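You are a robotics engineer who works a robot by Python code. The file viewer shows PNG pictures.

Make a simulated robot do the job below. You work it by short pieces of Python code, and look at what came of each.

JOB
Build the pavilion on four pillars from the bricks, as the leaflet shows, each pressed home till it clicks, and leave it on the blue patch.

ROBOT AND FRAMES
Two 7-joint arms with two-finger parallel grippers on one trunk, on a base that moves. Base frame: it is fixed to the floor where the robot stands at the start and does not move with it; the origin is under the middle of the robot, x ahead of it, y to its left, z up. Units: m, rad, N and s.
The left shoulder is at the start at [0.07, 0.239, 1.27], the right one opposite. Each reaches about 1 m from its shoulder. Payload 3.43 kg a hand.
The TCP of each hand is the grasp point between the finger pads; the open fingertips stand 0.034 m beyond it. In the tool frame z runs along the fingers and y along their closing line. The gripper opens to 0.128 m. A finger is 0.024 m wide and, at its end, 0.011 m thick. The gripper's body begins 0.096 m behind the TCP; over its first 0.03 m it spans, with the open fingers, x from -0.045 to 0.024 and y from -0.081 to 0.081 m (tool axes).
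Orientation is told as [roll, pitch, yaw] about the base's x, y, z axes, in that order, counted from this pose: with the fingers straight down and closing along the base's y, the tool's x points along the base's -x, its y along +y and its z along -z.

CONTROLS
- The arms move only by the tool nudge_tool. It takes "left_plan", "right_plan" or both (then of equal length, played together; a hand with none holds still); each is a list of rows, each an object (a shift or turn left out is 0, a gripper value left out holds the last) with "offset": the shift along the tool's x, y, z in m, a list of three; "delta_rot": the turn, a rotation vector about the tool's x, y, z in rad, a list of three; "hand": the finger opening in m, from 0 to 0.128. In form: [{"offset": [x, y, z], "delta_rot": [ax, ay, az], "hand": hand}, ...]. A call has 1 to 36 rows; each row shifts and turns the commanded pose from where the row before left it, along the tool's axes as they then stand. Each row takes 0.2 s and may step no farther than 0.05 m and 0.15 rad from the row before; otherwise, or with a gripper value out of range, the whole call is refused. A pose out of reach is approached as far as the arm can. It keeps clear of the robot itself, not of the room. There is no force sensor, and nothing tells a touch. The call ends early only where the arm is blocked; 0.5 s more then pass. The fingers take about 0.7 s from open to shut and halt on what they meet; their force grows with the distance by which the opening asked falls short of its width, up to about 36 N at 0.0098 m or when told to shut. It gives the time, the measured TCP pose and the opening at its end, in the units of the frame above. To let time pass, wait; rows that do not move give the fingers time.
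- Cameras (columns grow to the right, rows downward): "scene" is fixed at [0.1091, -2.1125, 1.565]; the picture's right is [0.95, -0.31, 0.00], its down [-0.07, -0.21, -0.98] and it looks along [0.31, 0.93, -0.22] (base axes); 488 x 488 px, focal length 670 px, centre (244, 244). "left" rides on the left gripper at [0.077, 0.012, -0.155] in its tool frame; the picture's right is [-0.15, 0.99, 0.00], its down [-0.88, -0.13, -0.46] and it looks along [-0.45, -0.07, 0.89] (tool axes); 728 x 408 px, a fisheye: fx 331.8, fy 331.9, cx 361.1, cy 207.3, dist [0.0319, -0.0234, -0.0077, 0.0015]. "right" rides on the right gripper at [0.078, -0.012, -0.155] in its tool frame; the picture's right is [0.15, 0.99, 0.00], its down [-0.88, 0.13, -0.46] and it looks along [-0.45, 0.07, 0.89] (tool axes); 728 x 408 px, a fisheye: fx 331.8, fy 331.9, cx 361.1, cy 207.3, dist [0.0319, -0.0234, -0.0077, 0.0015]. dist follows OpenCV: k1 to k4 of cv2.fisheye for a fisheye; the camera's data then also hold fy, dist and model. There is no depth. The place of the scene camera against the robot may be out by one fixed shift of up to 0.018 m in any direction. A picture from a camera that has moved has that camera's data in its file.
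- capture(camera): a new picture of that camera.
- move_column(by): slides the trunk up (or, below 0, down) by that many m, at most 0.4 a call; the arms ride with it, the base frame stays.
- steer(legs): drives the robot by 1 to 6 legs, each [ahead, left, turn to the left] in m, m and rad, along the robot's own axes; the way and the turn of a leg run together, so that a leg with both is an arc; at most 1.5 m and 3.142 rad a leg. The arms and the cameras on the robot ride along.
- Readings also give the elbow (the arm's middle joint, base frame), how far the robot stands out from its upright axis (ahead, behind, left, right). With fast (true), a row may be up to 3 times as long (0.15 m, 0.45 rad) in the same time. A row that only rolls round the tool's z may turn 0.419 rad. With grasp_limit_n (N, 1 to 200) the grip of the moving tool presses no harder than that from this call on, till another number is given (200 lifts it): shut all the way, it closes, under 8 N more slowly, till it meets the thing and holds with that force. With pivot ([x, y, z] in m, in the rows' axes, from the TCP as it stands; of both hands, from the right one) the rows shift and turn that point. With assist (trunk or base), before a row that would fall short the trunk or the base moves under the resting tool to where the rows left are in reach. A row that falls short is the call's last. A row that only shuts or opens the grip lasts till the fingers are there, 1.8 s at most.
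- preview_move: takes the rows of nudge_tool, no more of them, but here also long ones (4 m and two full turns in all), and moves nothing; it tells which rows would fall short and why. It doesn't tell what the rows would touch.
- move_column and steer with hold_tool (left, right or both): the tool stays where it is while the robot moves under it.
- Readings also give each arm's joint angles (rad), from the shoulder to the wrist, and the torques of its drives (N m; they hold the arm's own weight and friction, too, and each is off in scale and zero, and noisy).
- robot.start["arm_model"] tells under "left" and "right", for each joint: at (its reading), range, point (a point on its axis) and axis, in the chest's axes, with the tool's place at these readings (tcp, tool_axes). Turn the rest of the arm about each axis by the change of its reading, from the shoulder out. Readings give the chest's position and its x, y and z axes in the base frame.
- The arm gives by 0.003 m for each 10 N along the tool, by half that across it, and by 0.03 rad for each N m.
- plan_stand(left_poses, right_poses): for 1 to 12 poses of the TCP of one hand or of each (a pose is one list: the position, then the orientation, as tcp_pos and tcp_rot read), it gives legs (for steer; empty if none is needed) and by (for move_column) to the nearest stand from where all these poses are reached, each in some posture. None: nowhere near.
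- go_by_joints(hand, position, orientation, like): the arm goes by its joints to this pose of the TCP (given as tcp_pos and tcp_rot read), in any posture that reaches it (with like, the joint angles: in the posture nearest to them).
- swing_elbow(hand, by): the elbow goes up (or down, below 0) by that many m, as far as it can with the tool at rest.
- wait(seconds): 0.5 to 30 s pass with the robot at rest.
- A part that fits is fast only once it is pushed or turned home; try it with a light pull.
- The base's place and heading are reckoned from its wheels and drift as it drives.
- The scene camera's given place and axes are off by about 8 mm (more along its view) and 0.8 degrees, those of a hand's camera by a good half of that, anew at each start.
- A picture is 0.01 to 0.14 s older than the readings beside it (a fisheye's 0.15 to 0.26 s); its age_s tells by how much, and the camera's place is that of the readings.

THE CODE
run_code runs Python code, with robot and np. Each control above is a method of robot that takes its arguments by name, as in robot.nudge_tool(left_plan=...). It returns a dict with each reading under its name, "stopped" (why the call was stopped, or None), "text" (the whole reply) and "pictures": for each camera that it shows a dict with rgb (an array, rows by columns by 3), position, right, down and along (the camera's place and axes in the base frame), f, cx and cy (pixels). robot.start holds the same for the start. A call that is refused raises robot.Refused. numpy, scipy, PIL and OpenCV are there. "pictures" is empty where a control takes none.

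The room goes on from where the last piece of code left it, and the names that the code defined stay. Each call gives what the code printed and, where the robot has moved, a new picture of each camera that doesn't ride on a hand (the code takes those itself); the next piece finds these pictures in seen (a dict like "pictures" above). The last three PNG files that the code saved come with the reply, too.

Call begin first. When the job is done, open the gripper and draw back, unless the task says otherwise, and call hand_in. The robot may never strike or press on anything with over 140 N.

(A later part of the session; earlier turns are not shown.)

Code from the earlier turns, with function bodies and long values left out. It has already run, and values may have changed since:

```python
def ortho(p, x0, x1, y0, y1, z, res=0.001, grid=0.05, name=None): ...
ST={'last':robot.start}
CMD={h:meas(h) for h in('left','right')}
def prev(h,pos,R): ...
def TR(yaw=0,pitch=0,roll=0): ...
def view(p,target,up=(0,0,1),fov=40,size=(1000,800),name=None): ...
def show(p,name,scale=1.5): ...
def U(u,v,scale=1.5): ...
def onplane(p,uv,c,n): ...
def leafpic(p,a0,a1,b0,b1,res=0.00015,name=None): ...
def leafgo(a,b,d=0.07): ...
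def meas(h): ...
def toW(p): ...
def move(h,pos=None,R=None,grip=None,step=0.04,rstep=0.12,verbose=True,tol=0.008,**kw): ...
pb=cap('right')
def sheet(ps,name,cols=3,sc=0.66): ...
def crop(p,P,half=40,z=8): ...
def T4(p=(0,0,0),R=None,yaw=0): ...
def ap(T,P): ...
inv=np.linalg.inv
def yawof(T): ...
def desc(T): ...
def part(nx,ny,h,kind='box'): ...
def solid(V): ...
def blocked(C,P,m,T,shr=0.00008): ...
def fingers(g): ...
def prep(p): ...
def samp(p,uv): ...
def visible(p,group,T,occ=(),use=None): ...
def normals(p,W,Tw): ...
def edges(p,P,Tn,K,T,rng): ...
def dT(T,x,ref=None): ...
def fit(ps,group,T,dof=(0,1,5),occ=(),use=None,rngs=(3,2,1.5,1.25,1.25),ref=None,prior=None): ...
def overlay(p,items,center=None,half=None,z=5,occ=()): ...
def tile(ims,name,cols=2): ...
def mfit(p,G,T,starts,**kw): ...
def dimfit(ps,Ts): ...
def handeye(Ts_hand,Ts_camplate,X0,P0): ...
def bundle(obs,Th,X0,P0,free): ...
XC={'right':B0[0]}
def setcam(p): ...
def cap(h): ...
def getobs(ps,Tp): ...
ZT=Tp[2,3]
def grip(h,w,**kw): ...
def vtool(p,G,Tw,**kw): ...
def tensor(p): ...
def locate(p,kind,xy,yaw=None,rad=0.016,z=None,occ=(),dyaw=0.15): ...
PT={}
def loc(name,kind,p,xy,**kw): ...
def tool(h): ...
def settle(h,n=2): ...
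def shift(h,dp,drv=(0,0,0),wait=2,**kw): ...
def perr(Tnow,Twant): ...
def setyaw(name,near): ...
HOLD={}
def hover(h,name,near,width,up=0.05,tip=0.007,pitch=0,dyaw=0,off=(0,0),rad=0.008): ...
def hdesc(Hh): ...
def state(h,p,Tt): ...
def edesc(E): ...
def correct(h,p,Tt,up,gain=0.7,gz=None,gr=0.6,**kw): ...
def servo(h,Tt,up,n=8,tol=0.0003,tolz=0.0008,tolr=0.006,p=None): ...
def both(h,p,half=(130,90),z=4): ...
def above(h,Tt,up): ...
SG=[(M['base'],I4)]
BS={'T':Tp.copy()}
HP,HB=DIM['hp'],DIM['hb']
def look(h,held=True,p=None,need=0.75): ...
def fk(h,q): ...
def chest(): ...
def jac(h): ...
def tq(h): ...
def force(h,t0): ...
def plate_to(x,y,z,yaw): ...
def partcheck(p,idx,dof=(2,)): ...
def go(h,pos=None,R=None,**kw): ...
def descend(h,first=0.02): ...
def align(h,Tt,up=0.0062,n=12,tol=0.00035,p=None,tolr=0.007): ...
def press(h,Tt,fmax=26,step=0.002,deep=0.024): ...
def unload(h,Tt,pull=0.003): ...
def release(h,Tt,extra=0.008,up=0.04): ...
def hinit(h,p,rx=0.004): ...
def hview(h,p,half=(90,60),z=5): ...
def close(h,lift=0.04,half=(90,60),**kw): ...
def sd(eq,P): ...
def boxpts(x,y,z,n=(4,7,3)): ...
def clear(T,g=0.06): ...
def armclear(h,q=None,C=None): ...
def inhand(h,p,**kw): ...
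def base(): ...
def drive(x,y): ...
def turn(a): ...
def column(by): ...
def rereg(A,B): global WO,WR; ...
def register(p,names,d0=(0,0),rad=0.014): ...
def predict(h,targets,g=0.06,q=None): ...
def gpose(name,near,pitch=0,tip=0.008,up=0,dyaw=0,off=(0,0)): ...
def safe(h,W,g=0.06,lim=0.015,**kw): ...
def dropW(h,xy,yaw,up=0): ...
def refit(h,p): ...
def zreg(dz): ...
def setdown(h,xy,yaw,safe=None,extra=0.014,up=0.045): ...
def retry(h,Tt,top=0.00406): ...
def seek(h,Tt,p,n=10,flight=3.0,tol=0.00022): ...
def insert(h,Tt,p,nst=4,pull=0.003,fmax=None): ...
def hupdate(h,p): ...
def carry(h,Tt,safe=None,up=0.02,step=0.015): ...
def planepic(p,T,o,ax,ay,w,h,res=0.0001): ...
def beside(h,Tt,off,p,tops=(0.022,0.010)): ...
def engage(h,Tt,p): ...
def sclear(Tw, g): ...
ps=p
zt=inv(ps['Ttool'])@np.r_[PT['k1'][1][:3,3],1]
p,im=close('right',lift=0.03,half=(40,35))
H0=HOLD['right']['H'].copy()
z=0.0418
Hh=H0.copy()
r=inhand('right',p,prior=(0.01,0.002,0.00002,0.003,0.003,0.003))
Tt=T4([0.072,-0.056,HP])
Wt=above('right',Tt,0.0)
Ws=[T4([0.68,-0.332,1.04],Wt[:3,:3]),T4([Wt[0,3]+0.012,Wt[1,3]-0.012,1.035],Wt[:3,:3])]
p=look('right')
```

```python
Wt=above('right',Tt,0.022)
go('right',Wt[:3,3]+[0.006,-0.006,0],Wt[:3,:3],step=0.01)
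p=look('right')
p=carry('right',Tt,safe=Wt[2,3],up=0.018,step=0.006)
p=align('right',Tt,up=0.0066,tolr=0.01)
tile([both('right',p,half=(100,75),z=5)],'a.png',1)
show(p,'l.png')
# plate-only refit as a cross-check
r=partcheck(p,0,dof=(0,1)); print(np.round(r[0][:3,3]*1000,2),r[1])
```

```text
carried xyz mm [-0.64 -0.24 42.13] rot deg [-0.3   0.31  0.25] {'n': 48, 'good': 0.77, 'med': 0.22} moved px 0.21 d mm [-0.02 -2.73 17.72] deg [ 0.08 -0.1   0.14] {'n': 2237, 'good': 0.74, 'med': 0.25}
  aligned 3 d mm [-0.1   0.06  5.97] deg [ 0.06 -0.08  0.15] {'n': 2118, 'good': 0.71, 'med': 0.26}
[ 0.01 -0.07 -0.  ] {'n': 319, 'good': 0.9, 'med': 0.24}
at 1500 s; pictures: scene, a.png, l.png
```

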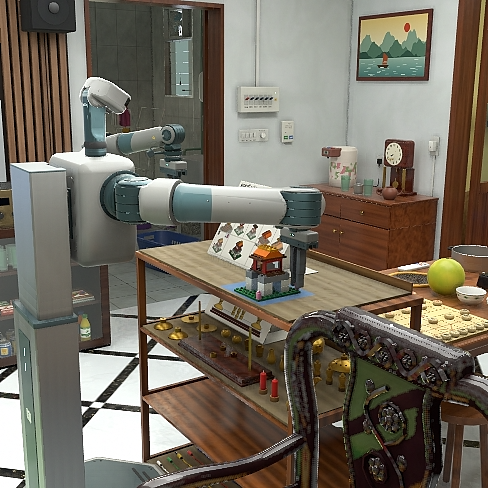

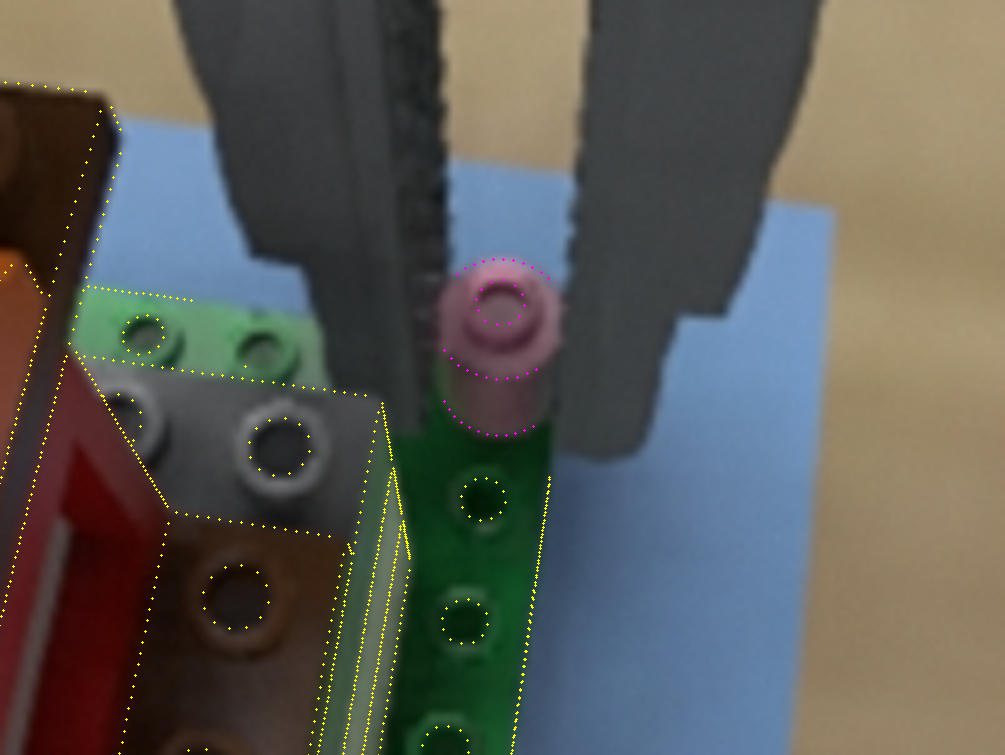

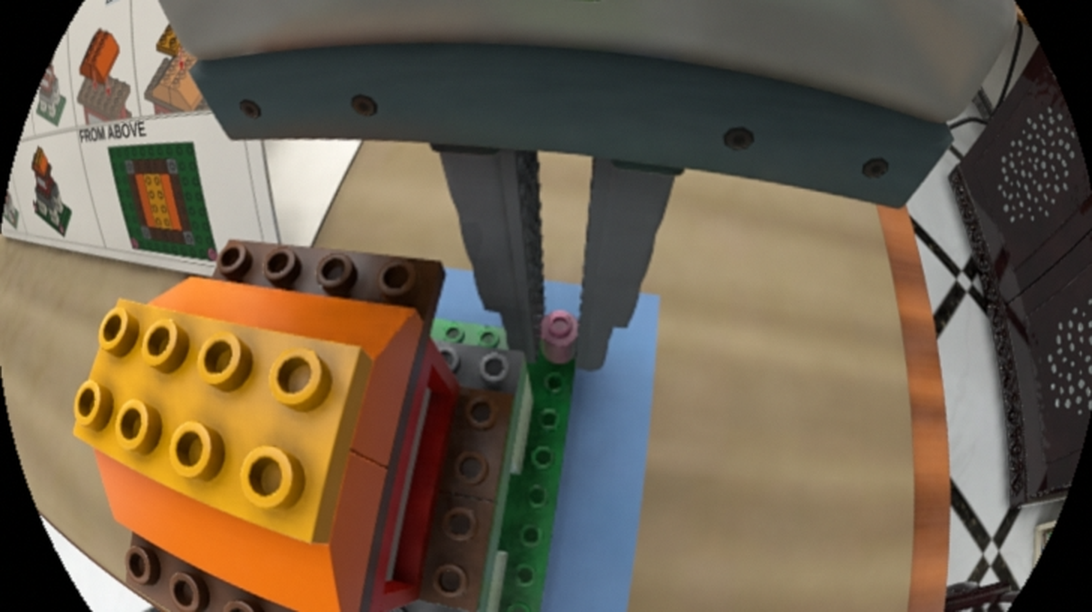

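```python
p,ok=engage('right',Tt,p)
print(ok)
tile([both('right',p,half=(100,75),z=5)],'a.png',1)
```

```text
cmd 4.0 d mm [-0.22  0.12  5.57] deg [ 0.07 -0.07  0.14] F [0.3 0.4 0.4] 0.73
  cmd 2.5 d mm [-0.47  0.03  3.82] deg [ 0.06 -0.11  0.13] F [1.1 0.5 1.7] 0.7
  cmd 1.0 d mm [-0.37  0.09  3.81] deg [ 0.03 -0.06  0.1 ] F [-1.6 -0.4  4.7] 0.71
True
at 1502 s; pictures: scene, a.png
```

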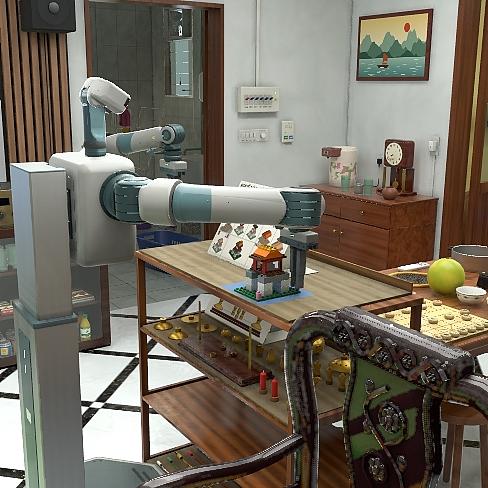

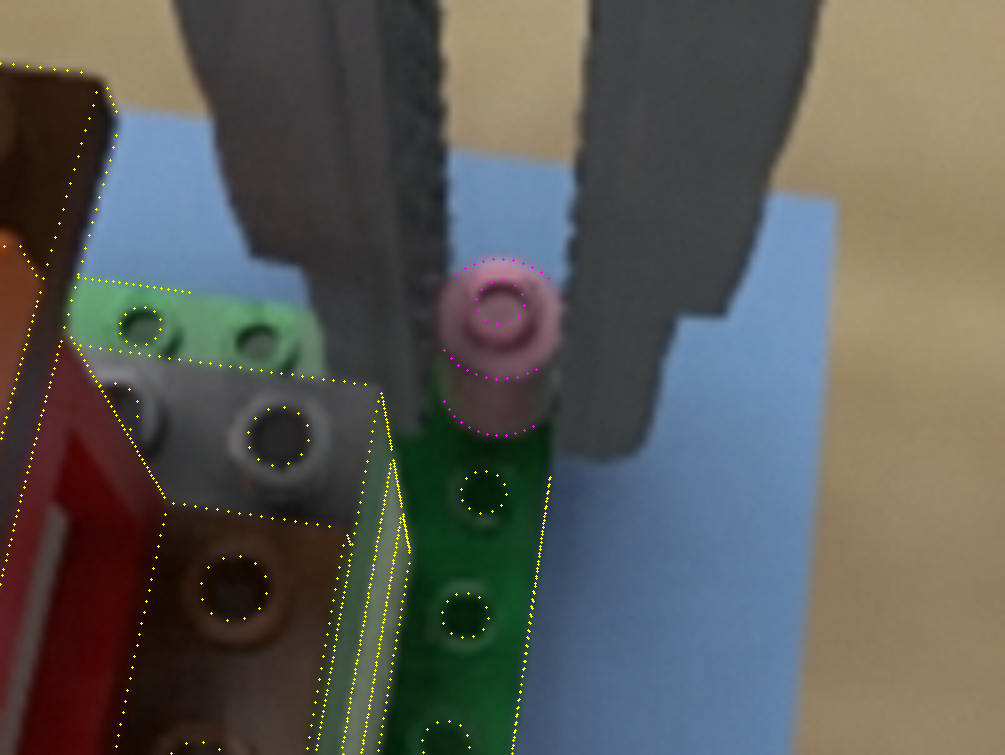

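```python
r=seek('right',Tt,p,n=8,tol=0.00018)
print([type(x) for x in r] if isinstance(r,tuple) else type(r), r[1:] if isinstance(r,tuple) else '')
p=look('right'); print(edesc(state('right',p,Tt)), force('right',HOLD['right']['t0']))
```

```text
seek 1.7 d mm [ 0.42 -0.03  2.42] deg [ 0.03 -0.01  0.1 ] F [ 0.3 -0.4  1.5] 0.71
[<class 'dict'>, <class 'bool'>] (True,)
d mm [ 0.41 -0.02  2.41] deg [ 0.03 -0.    0.1 ] [ 0.312  -0.3903  1.4794]
at 1502 s; pictures: scene
```

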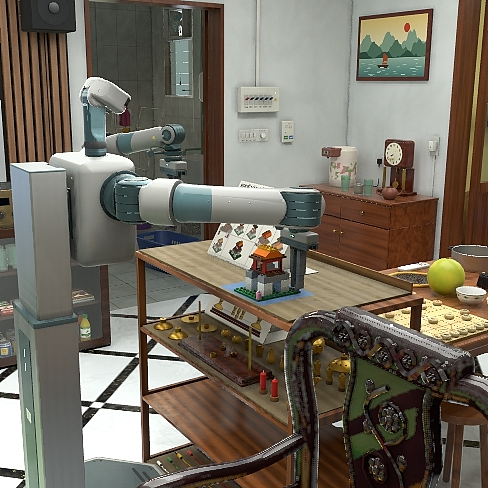

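```python
r=press('right',Tt,fmax=12,step=0.002)
p=look('right'); e=state('right',p,Tt); print(edesc(e))
if e[2,3]<0.001:
    r=unload('right',Tt,pull=0.001)
p=look('right'); print(edesc(state('right',p,Tt)))
tile([both('right',p,half=(100,75),z=5)],'a.png',1)
```

```text
cmd -0.3 d mm [ 0.35 -0.14  2.33] deg [0.1  0.23 0.11] F [ 0.8 -0.4  4.8] 0.71 slip [ 0.1 -0.1  0. ] 0.76
  cmd -2.3 d mm [ 0.23 -0.14  0.48] deg [0.11 0.21 0.11] F [ 0.9 -0.1  3.9] 0.71 slip [ 0.1 -0.1 -0. ] 0.78
  cmd -4.3 d mm [ 0.23 -0.08 -0.39] deg [0.09 0.11 0.11] F [ 0.4 -0.7  6.9] 0.7 slip [ 0.1 -0.1  0. ] 0.85
  cmd -6.3 d mm [ 0.26 -0.08 -0.42] deg [0.08 0.07 0.1 ] F [-0.1 -0.9 10.1] 0.7 slip [ 0.1 -0.1  0. ] 0.81
  cmd -8.3 d mm [ 0.29 -0.07 -0.41] deg [-0.01 -0.14  0.1 ] F [-0.9 -1.7 16. ] 0.69 slip [ 0.1 -0.1 -0. ] 0.8
d mm [ 0.4   0.02 -0.42] deg [-0.06 -0.44  0.09]
  unloaded d mm [ 0.38 -0.   -0.4 ] deg [-0.05 -0.28  0.11] plate z 0.9445
  pulled   d mm [ 0.38 -0.03 -0.35] deg [ 0.15 -0.03  0.19] plate z 0.9451 [ 1.   0.3 -1.6]
d mm [ 0.37 -0.03 -0.34] deg [0.09 0.02 0.25]
at 1508 s; pictures: scene, a.png
```

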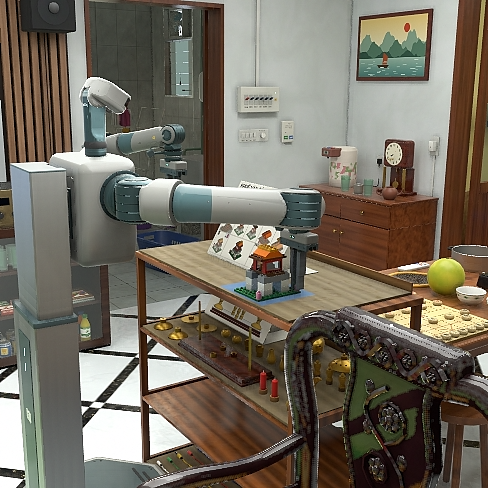

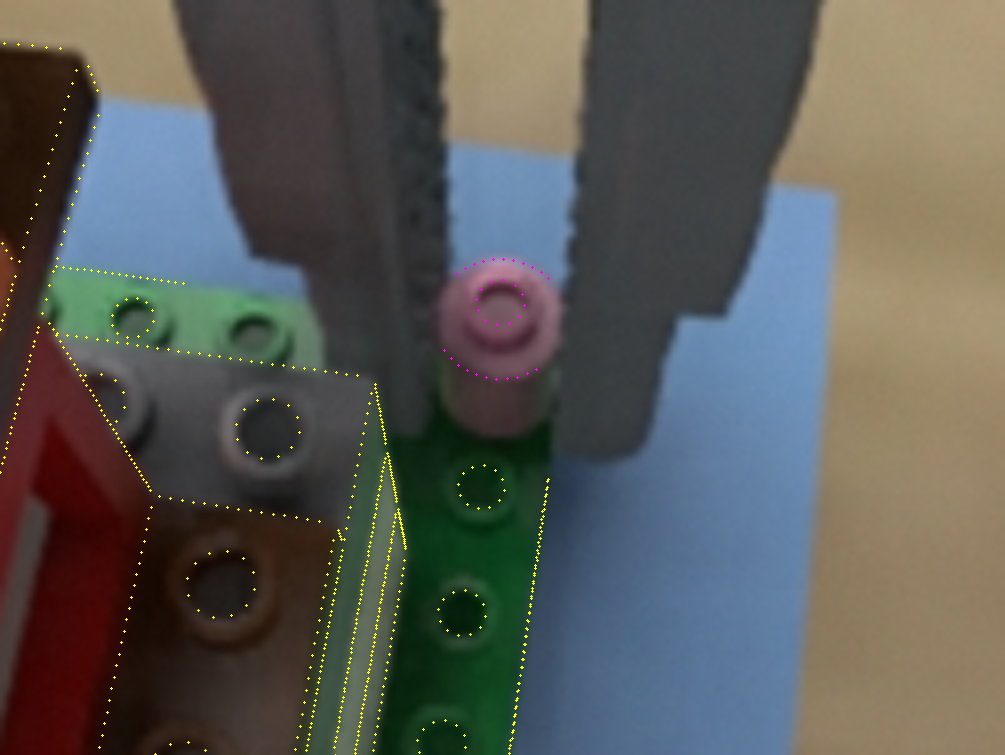

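```python
p=release('right',Tt,extra=0.010,up=0.035)
c=CMD['right'][0].copy()
safe('right',[T4([c[0]+0.015,c[1]-0.03,1.06],TR(0.0)),T4([0.58,-0.40,1.12],TR(0.0))],g=0.025)
print(BS['T'])
# side view from -y: tool leaning toward +y, camera above
for yw,pt,pos in ((-1.57,1.0,[0.495,-0.40,1.03]),(-1.57,0.8,[0.495,-0.38,1.05])):
    W_=T4(pos,TR(yw,pt)); cam=W_@XC['right']
    print(np.round(cam[:3,3],3),np.round(cam[:3,2],2),sclear(W_,0.1),predict('right',[T4([0.55,-0.42,1.12],TR(yw/2,pt/2)),W_],0.1))
```

```text
placed dz mm 0.21 {'n': 72, 'good': 0.83, 'med': 0.19} xyz mm [ 495.53 -232.1   947.74] rpy deg [-0.12  0.08  1.32] {'n': 2352, 'good': 0.72, 'med': 0.24}
  (corrected [ 0.7  2.7 -2. ] [ 0.002  0.002 -0.005] )
  at [ 0.58 -0.4   1.12] pred {'fing': 0.123, 'body': 0.072, 'cam': 0.147, 'wrist': 0.115, 'rim': 0.273, 'fore': 0.131, 'upper': 0.33, 'jlim': 0.32, 'miss': -0.0} now {'fore': 0.22, 'upper': 0.381, 'elbow': array([ 0.303, -0.597,  1.31 ])}
[[ 0.9997 -0.023   0.      0.4955]
 [ 0.023   0.9997  0.     -0.2321]
 [ 0.      0.      1.      0.9439]
 [ 0.      0.      0.      1.    ]]
[ 0.485 -0.489  1.181] [ 0.08  0.5  -0.86] {'tip': np.float64(82.7), 'fing': np.float64(110.6), 'body': np.float64(202.1), 'cam': np.float64(212.7)} ({'fing': 0.191, 'body': 0.179, 'cam': 0.224, 'wrist': 0.222, 'rim': 0.232, 'fore': 0.225, 'upper': 0.372, 'jlim': 0.17, 'miss': -0.0}, array([ 1.38,  1.38, -1.63,  1.66, -0.58,  1.21, -1.64]), array([ 0.173, -0.657,  1.242]))
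[ 0.485 -0.437  1.216] [ 0.08  0.32 -0.94] {'tip': np.float64(70.1), 'fing': np.float64(96.1), 'body': np.float64(171.9), 'cam': np.float64(185.8)} ({'fing': 0.191, 'body': 0.178, 'cam': 0.221, 'wrist': 0.221, 'rim': 0.237, 'fore': 0.225, 'upper': 0.378, 'jlim': 0.21, 'miss': -0.0}, array([ 1.5 ,  1.37, -1.63,  1.8 , -0.83,  1.19, -1.36]), array([ 0.177, -0.656,  1.256]))
at 1515 s; pictures: scene
```

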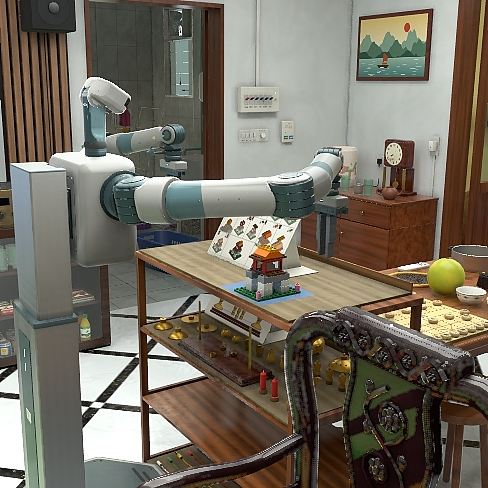

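```python
W_=T4([0.495,-0.385,1.03],TR(-1.57,0.85))
safe('right',[T4([0.55,-0.42,1.12],TR(-0.8,0.4)),W_],g=0.11,grip=0.11)
pa=look('right',held=False); print(desc(pa['TS']),pa['info'])
view(pa,[0.495,-0.245,1.005],fov=50,size=(1000,900),name='a.png')
for i in range(len(SG)):
    try:
        r=partcheck(pa,i); print(i,SG[i][0]['kind'],SG[i][0]['nx'],SG[i][0]['ny'],np.round(SG[i][1][:3,3]*1000,1),'dz %.2f'%(r[0][2,3]*1000),r[1])
    except Exception as e: print(i,'err',e)
ortho(pa,0.37,0.65,-0.37,-0.07,ZT,res=0.0003,grid=0.02,name='b.png');
```

```text
at [ 0.495 -0.385  1.03 ] pred {'fing': 0.186, 'body': 0.178, 'cam': 0.221, 'wrist': 0.221, 'rim': 0.234, 'fore': 0.224, 'upper': 0.378, 'jlim': 0.22, 'miss': -0.0} now {'fore': 0.381, 'upper': 0.454, 'elbow': array([ 0.173, -0.657,  1.246])}
xyz mm [ 493.25 -232.18  944.08] rpy deg [-0.25  0.07  1.51] {'n': 2732, 'good': 0.69, 'med': 0.39}
0 box 10 8 [0. 0. 0.] dz -0.10 {'n': 864, 'good': 0.8, 'med': 0.27}
1 box 2 2 [ 32.  -32.    6.4] dz 0.39 {'n': 91, 'good': 0.64, 'med': 0.35}
2 err need at least one array to concatenate
3 err need at least one array to concatenate
4 box 2 2 [-32.  -32.    6.4] dz 0.47 {'n': 74, 'good': 0.72, 'med': 0.37}
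5 box 2 2 [32.  32.  25.6] dz 0.19 {'n': 7, 'good': 0.71, 'med': 0.27}
6 box 2 2 [ 32.  -32.   25.6] dz -1.17 {'n': 78, 'good': 0.71, 'med': 0.38}
7 box 2 2 [-32.  -32.   25.6] dz -1.08 {'n': 78, 'good': 0.74, 'med': 0.39}
8 box 2 2 [-32.   32.   25.6] dz -0.20 {'n': 7, 'good': 0.71, 'med': 0.52}
9 box 6 2 [  0.  -32.   44.8] dz -0.13 {'n': 270, 'good': 0.72, 'med': 0.43}
10 box 6 2 [ 0.  32.  44.8] dz -0.04 {'n': 75, 'good': 0.8, 'med': 0.27}
11 box 2 6 [16.  0. 64.] dz -0.42 {'n': 102, 'good': 0.59, 'med': 0.51}
12 box 2 6 [-16.   0.  64.] dz -0.33 {'n': 102, 'good': 0.68, 'med': 0.27}
13 err need at least one array to concatenate
14 err need at least one array to concatenate
15 box 4 1 [  0.  -24.   70.4] dz 0.26 {'n': 133, 'good': 0.79, 'med': 0.27}
16 box 6 4 [  0.    0.  108.8] dz 0.12 {'n': 174, 'good': 0.72, 'med': 0.46}
17 slope 2 4 [ 16.    0.  115.2] dz -0.27 {'n': 57, 'good': 0.72, 'med': 0.15}
18 slope 2 4 [-16.    0.  115.2] dz -0.05 {'n': 33, 'good': 1.0, 'med': 0.15}
19 err need at least one array to concatenate
20 round 1 1 [-72.  -56.    6.4] dz -0.43 {'n': 63, 'good': 0.83, 'med': 0.25}
21 round 1 1 [ 72.  -56.    6.4] dz -0.36 {'n': 63, 'good': 0.86, 'med': 0.31}
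at 1520 s; pictures: scene, a.png, b.png
```

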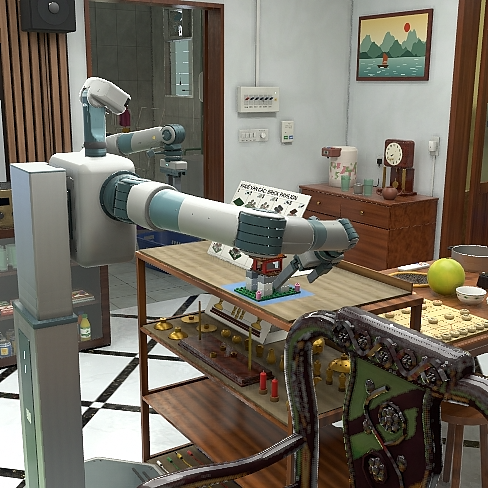

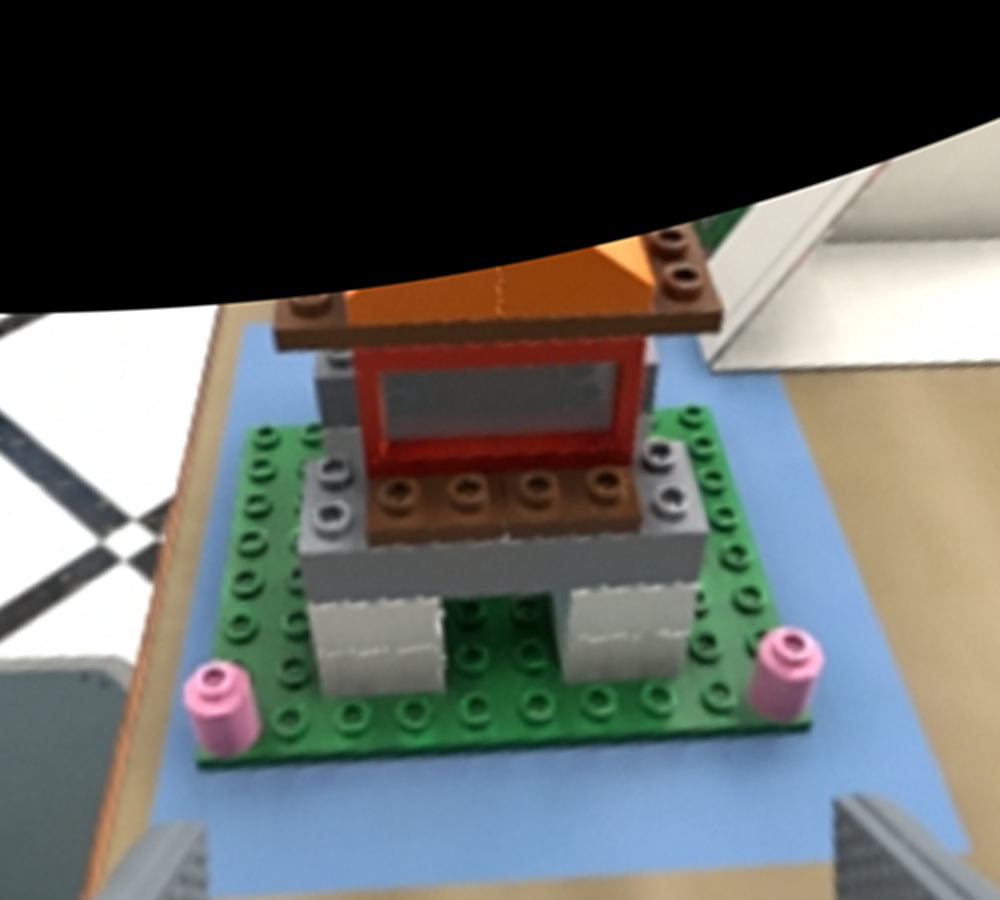

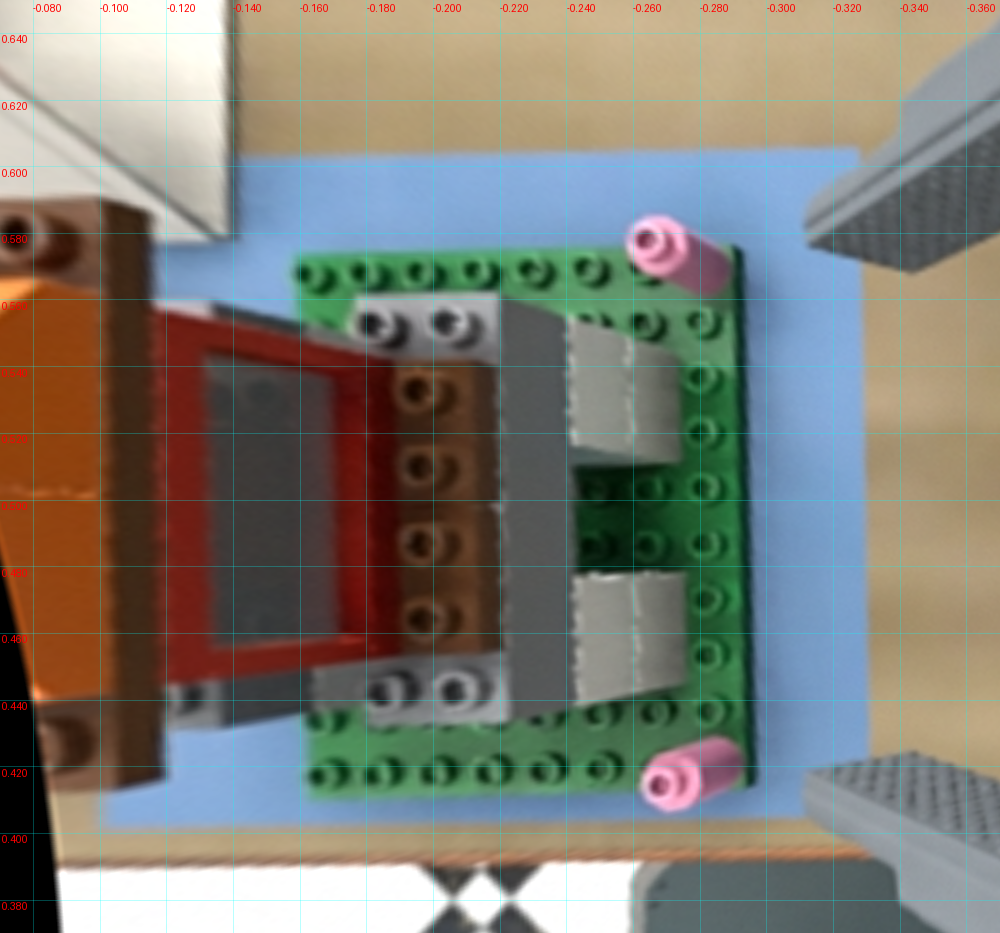

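```python
safe('right',[T4([0.52,-0.43,1.13],TR(-0.8,0.4)),T4([0.48,-0.48,1.24],TR(-0.3))],g=0.11)
safe('left',[T4([0.46,0.15,1.10],TR(0.0)),T4([0.47,0.0,1.05],TR(0.0,-0.15))],g=0.10,grip=0.10)
pb=look('left',held=False); print(desc(pb['TS']),pb['info'])
view(pb,[0.495,-0.232,1.01],fov=48,size=(900,900),name='a.png')
for i in range(len(SG)):
    try:
        r=partcheck(pb,i); print(i,SG[i][0]['kind'],np.round(SG[i][1][:3,3]*1000,1),'dz %.2f'%(r[0][2,3]*1000),r[1])
    except Exception as e: print(i,'hidden')
safe('left',[T4([0.46,0.15,1.14],TR(0.0)),T4([0.45,0.38,1.22],TR(0.0))],g=0.10)
show(cap('left'),'l.png')
print(ST['last']['text'][:900] if 'text' in ST['last'] else '')
```

```text
Traceback (most recent call last):
  File "code159", line 1, in <module>
    safe('right',[T4([0.52,-0.43,1.13],TR(-0.8,0.4)),T4([0.48,-0.48,1.24],TR(-0.3))],g=0.11)
    ~~~~^^^^^^^^^^^^^^^^^^^^^^^^^^^^^^^^^^^^^^^^^^^^^^^^^^^^^^^^^^^^^^^^^^^^^^^^^^^^^^^^^^^^
  File "code56", line 6, in safe
    if bad: raise RuntimeError('unsafe %s'%w)
            ^^^^^^^^^^^^^^^^^^^^^^^^^^^^^^^^^
RuntimeError: unsafe {'fing': 0.211, 'body': 0.239, 'cam': 0.24, 'wrist': 0.278, 'rim': 0.264, 'fore': 0.299, 'upper': 0.399, 'jlim': 0.0, 'miss': -0.0}
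at 1520 s; pictures: none, as the robot has not moved
```

```python
for Ws in ([T4([0.55,-0.42,1.12],TR(-0.8,0.4)),T4([0.55,-0.50,1.22],TR(-0.3))],
           [T4([0.55,-0.42,1.12],TR(-0.8,0.4)),T4([0.55,-0.46,1.19],TR(-0.2))]):
    r=predict('right',Ws,0.11)[0]; print(r)
    if r['jlim']>0.08: break
safe('right',Ws,g=0.11)
safe('left',[T4([0.46,0.15,1.10],TR(0.0)),T4([0.47,0.0,1.05],TR(0.0,-0.15))],g=0.10,grip=0.10)
pb=look('left',held=False); print(desc(pb['TS']),pb['info'])
view(pb,[0.495,-0.232,1.01],fov=48,size=(900,900),name='a.png')
for i in range(len(SG)):
    try:
        r=partcheck(pb,i); print(i,SG[i][0]['kind'],np.round(SG[i][1][:3,3]*1000,1),'dz %.2f'%(r[0][2,3]*1000),r[1])
    except Exception as e: print(i,'hidden')
show(pb,'l.png')
```

```text
{'fing': 0.209, 'body': 0.229, 'cam': 0.23, 'wrist': 0.269, 'rim': 0.234, 'fore': 0.305, 'upper': 0.378, 'jlim': 0.07, 'miss': -0.0}
{'fing': 0.209, 'body': 0.225, 'cam': 0.23, 'wrist': 0.265, 'rim': 0.234, 'fore': 0.279, 'upper': 0.378, 'jlim': 0.14, 'miss': -0.0}
  at [ 0.55 -0.46  1.19] pred {'fing': 0.209, 'body': 0.225, 'cam': 0.23, 'wrist': 0.265, 'rim': 0.234, 'fore': 0.279, 'upper': 0.378, 'jlim': 0.14, 'miss': -0.0} now {'fore': 0.276, 'upper': 0.41, 'elbow': array([ 0.265, -0.616,  1.32 ])}
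  at [0.47 0.   1.05] pred {'fing': 0.114, 'body': 0.167, 'cam': 0.251, 'wrist': 0.211, 'rim': 0.378, 'fore': 0.187, 'upper': 0.182, 'jlim': 0.25, 'miss': -0.0} now {'fore': 0.186, 'upper': 0.181, 'elbow': array([0.491, 0.332, 1.294])}
xyz mm [ 495.07 -232.42  943.82] rpy deg [0.35 0.34 1.18] {'n': 3681, 'good': 0.78, 'med': 0.3}
0 box [0. 0. 0.] dz -0.26 {'n': 787, 'good': 0.75, 'med': 0.3}
1 hidden
2 box [32.  32.   6.4] dz 0.48 {'n': 87, 'good': 0.95, 'med': 0.22}
3 box [-32.   32.    6.4] dz 0.40 {'n': 106, 'good': 0.97, 'med': 0.13}
4 box [-32.  -32.    6.4] dz 0.62 {'n': 67, 'good': 0.97, 'med': 0.12}
5 box [32.  32.  25.6] dz -0.84 {'n': 64, 'good': 0.58, 'med': 0.24}
6 hidden
7 box [-32.  -32.   25.6] dz -0.06 {'n': 69, 'good': 0.62, 'med': 0.18}
8 box [-32.   32.   25.6] dz -1.04 {'n': 110, 'good': 0.72, 'med': 0.12}
9 box [  0.  -32.   44.8] dz -0.01 {'n': 159, 'good': 0.67, 'med': 0.3}
10 box [ 0.  32.  44.8] dz -0.11 {'n': 254, 'good': 0.86, 'med': 0.25}
11 box [16.  0. 64.] dz -0.25 {'n': 97, 'good': 0.69, 'med': 0.44}
12 box [-16.   0.  64.] dz 0.13 {'n': 250, 'good': 0.68, 'med': 0.29}
13 hidden
14 box [ 0.  24.  70.4] dz -0.29 {'n': 174, 'good': 0.81, 'med': 0.38}
15 box [  0.  -24.   70.4] dz 0.61 {'n': 31, 'good': 0.55, 'med': 0.23}
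16 box [  0.    0.  108.8] dz -0.15 {'n': 277, 'good': 0.69, 'med': 0.32}
17 slope [ 16.    0.  115.2] dz -0.09 {'n': 22, 'good': 1.0, 'med': 0.08}
18 slope [-16.    0.  115.2] dz -0.12 {'n': 200, 'good': 0.95, 'med': 0.16}
19 box [  0.    0.  134.4] dz -0.01 {'n': 255, 'good': 0.94, 'med': 0.28}
20 round [-72.  -56.    6.4] dz -0.04 {'n': 64, 'good': 0.91, 'med': 0.26}
21 hidden
at 1531 s; pictures: scene, a.png, l.png
```

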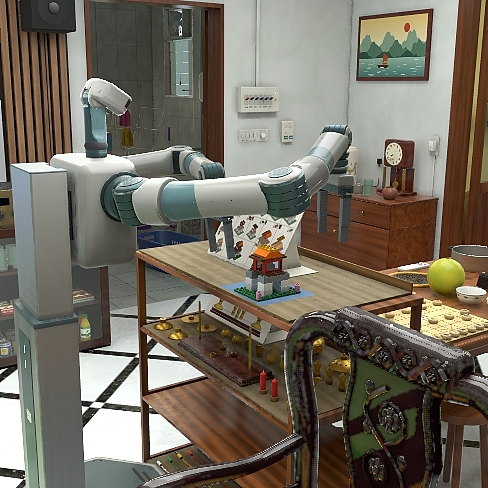

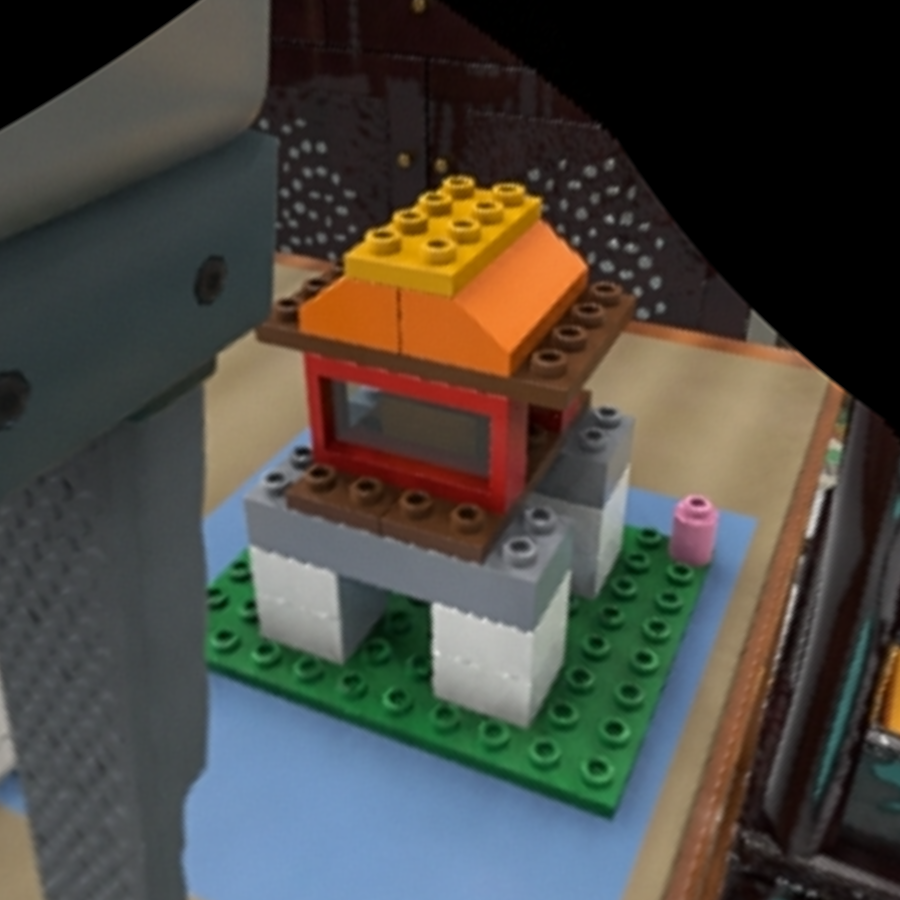

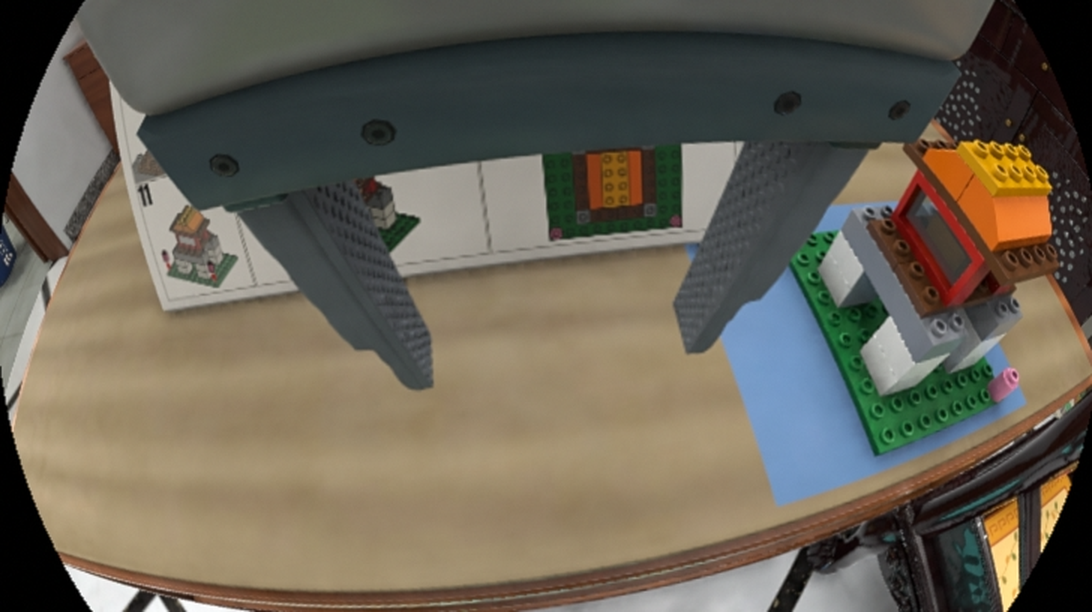

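```python
safe('left',[T4([0.46,0.15,1.13],TR(0.0)),T4([0.48,0.38,1.19],TR(0.0))],g=0.10)
grip('left',0.12); grip('right',0.12)
r=robot.wait(seconds=2)
s=robot.capture(camera='scene')['pictures']['scene']['rgb']
from PIL import Image
Image.fromarray(s[170:340,170:360]).resize((950,850),Image.BICUBIC).save('a.png')
print(r['text'][:700])
```

```text
at [0.48 0.38 1.19] pred {'fing': 0.121, 'body': 0.173, 'cam': 0.257, 'wrist': 0.216, 'rim': 0.364, 'fore': 0.19, 'upper': 0.185, 'jlim': 0.13, 'miss': -0.0} now {'fore': 0.28, 'upper': 0.383, 'elbow': array([0.265, 0.618, 1.314])}
t: 1538.8
left_tcp_pos: [0.5956, 0.3455, 1.1905]
left_tcp_rot: [0.0, 0.005, 0.314]
left_grip_width: 0.1198
left_joint angles: [1.819, 1.171, -1.384, 2.053, -1.281, 1.89, -2.19]
left_joint torques: [14.18, -5.1, 9.1, -2.84, 0.06, 0.09, -0.03]
left_elbow: [0.3208, 0.5077, 1.3139]
right_tcp_pos: [0.9216, -0.4324, 1.1891]
right_tcp_rot: [-0.004, 0.001, 0.106]
right_grip_width: 0.1199
right_joint angles: [1.862, 1.127, -1.515, 1.721, -1.396, 1.868, -2.325]
right_joint torques: [15.71, -6.52, 9.52, -0.49, 0.19, 0.13, -0.05]
right_elbow: [0.6994, -0.6675, 1.3261]
trunk travel left (down, up): [-0.74, 0.2]
robot x, y, heading: [0.257, -0.1592, 0.3]
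stands out: [0.612, 0.299, 0.698, 0.686]
chest posi
at 1539 s; pictures: scene, a.png
```

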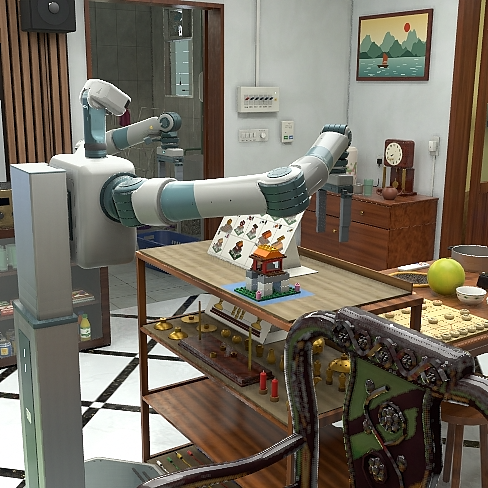

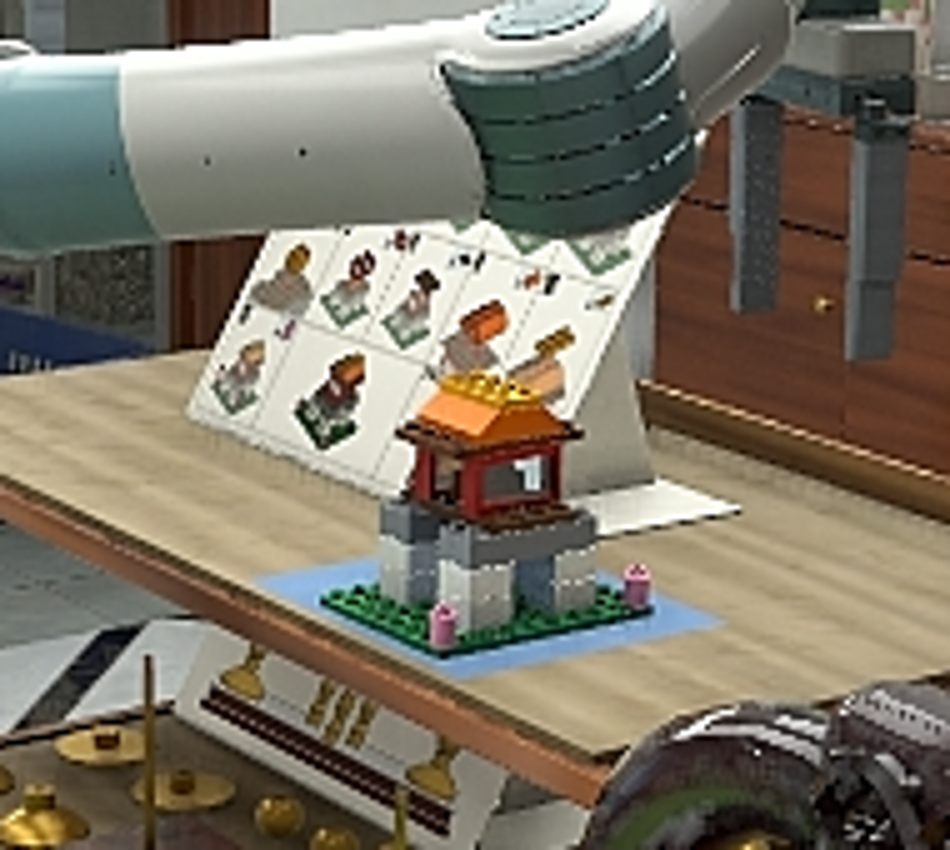

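Request:
hand_in()

```text
Handed in.
```

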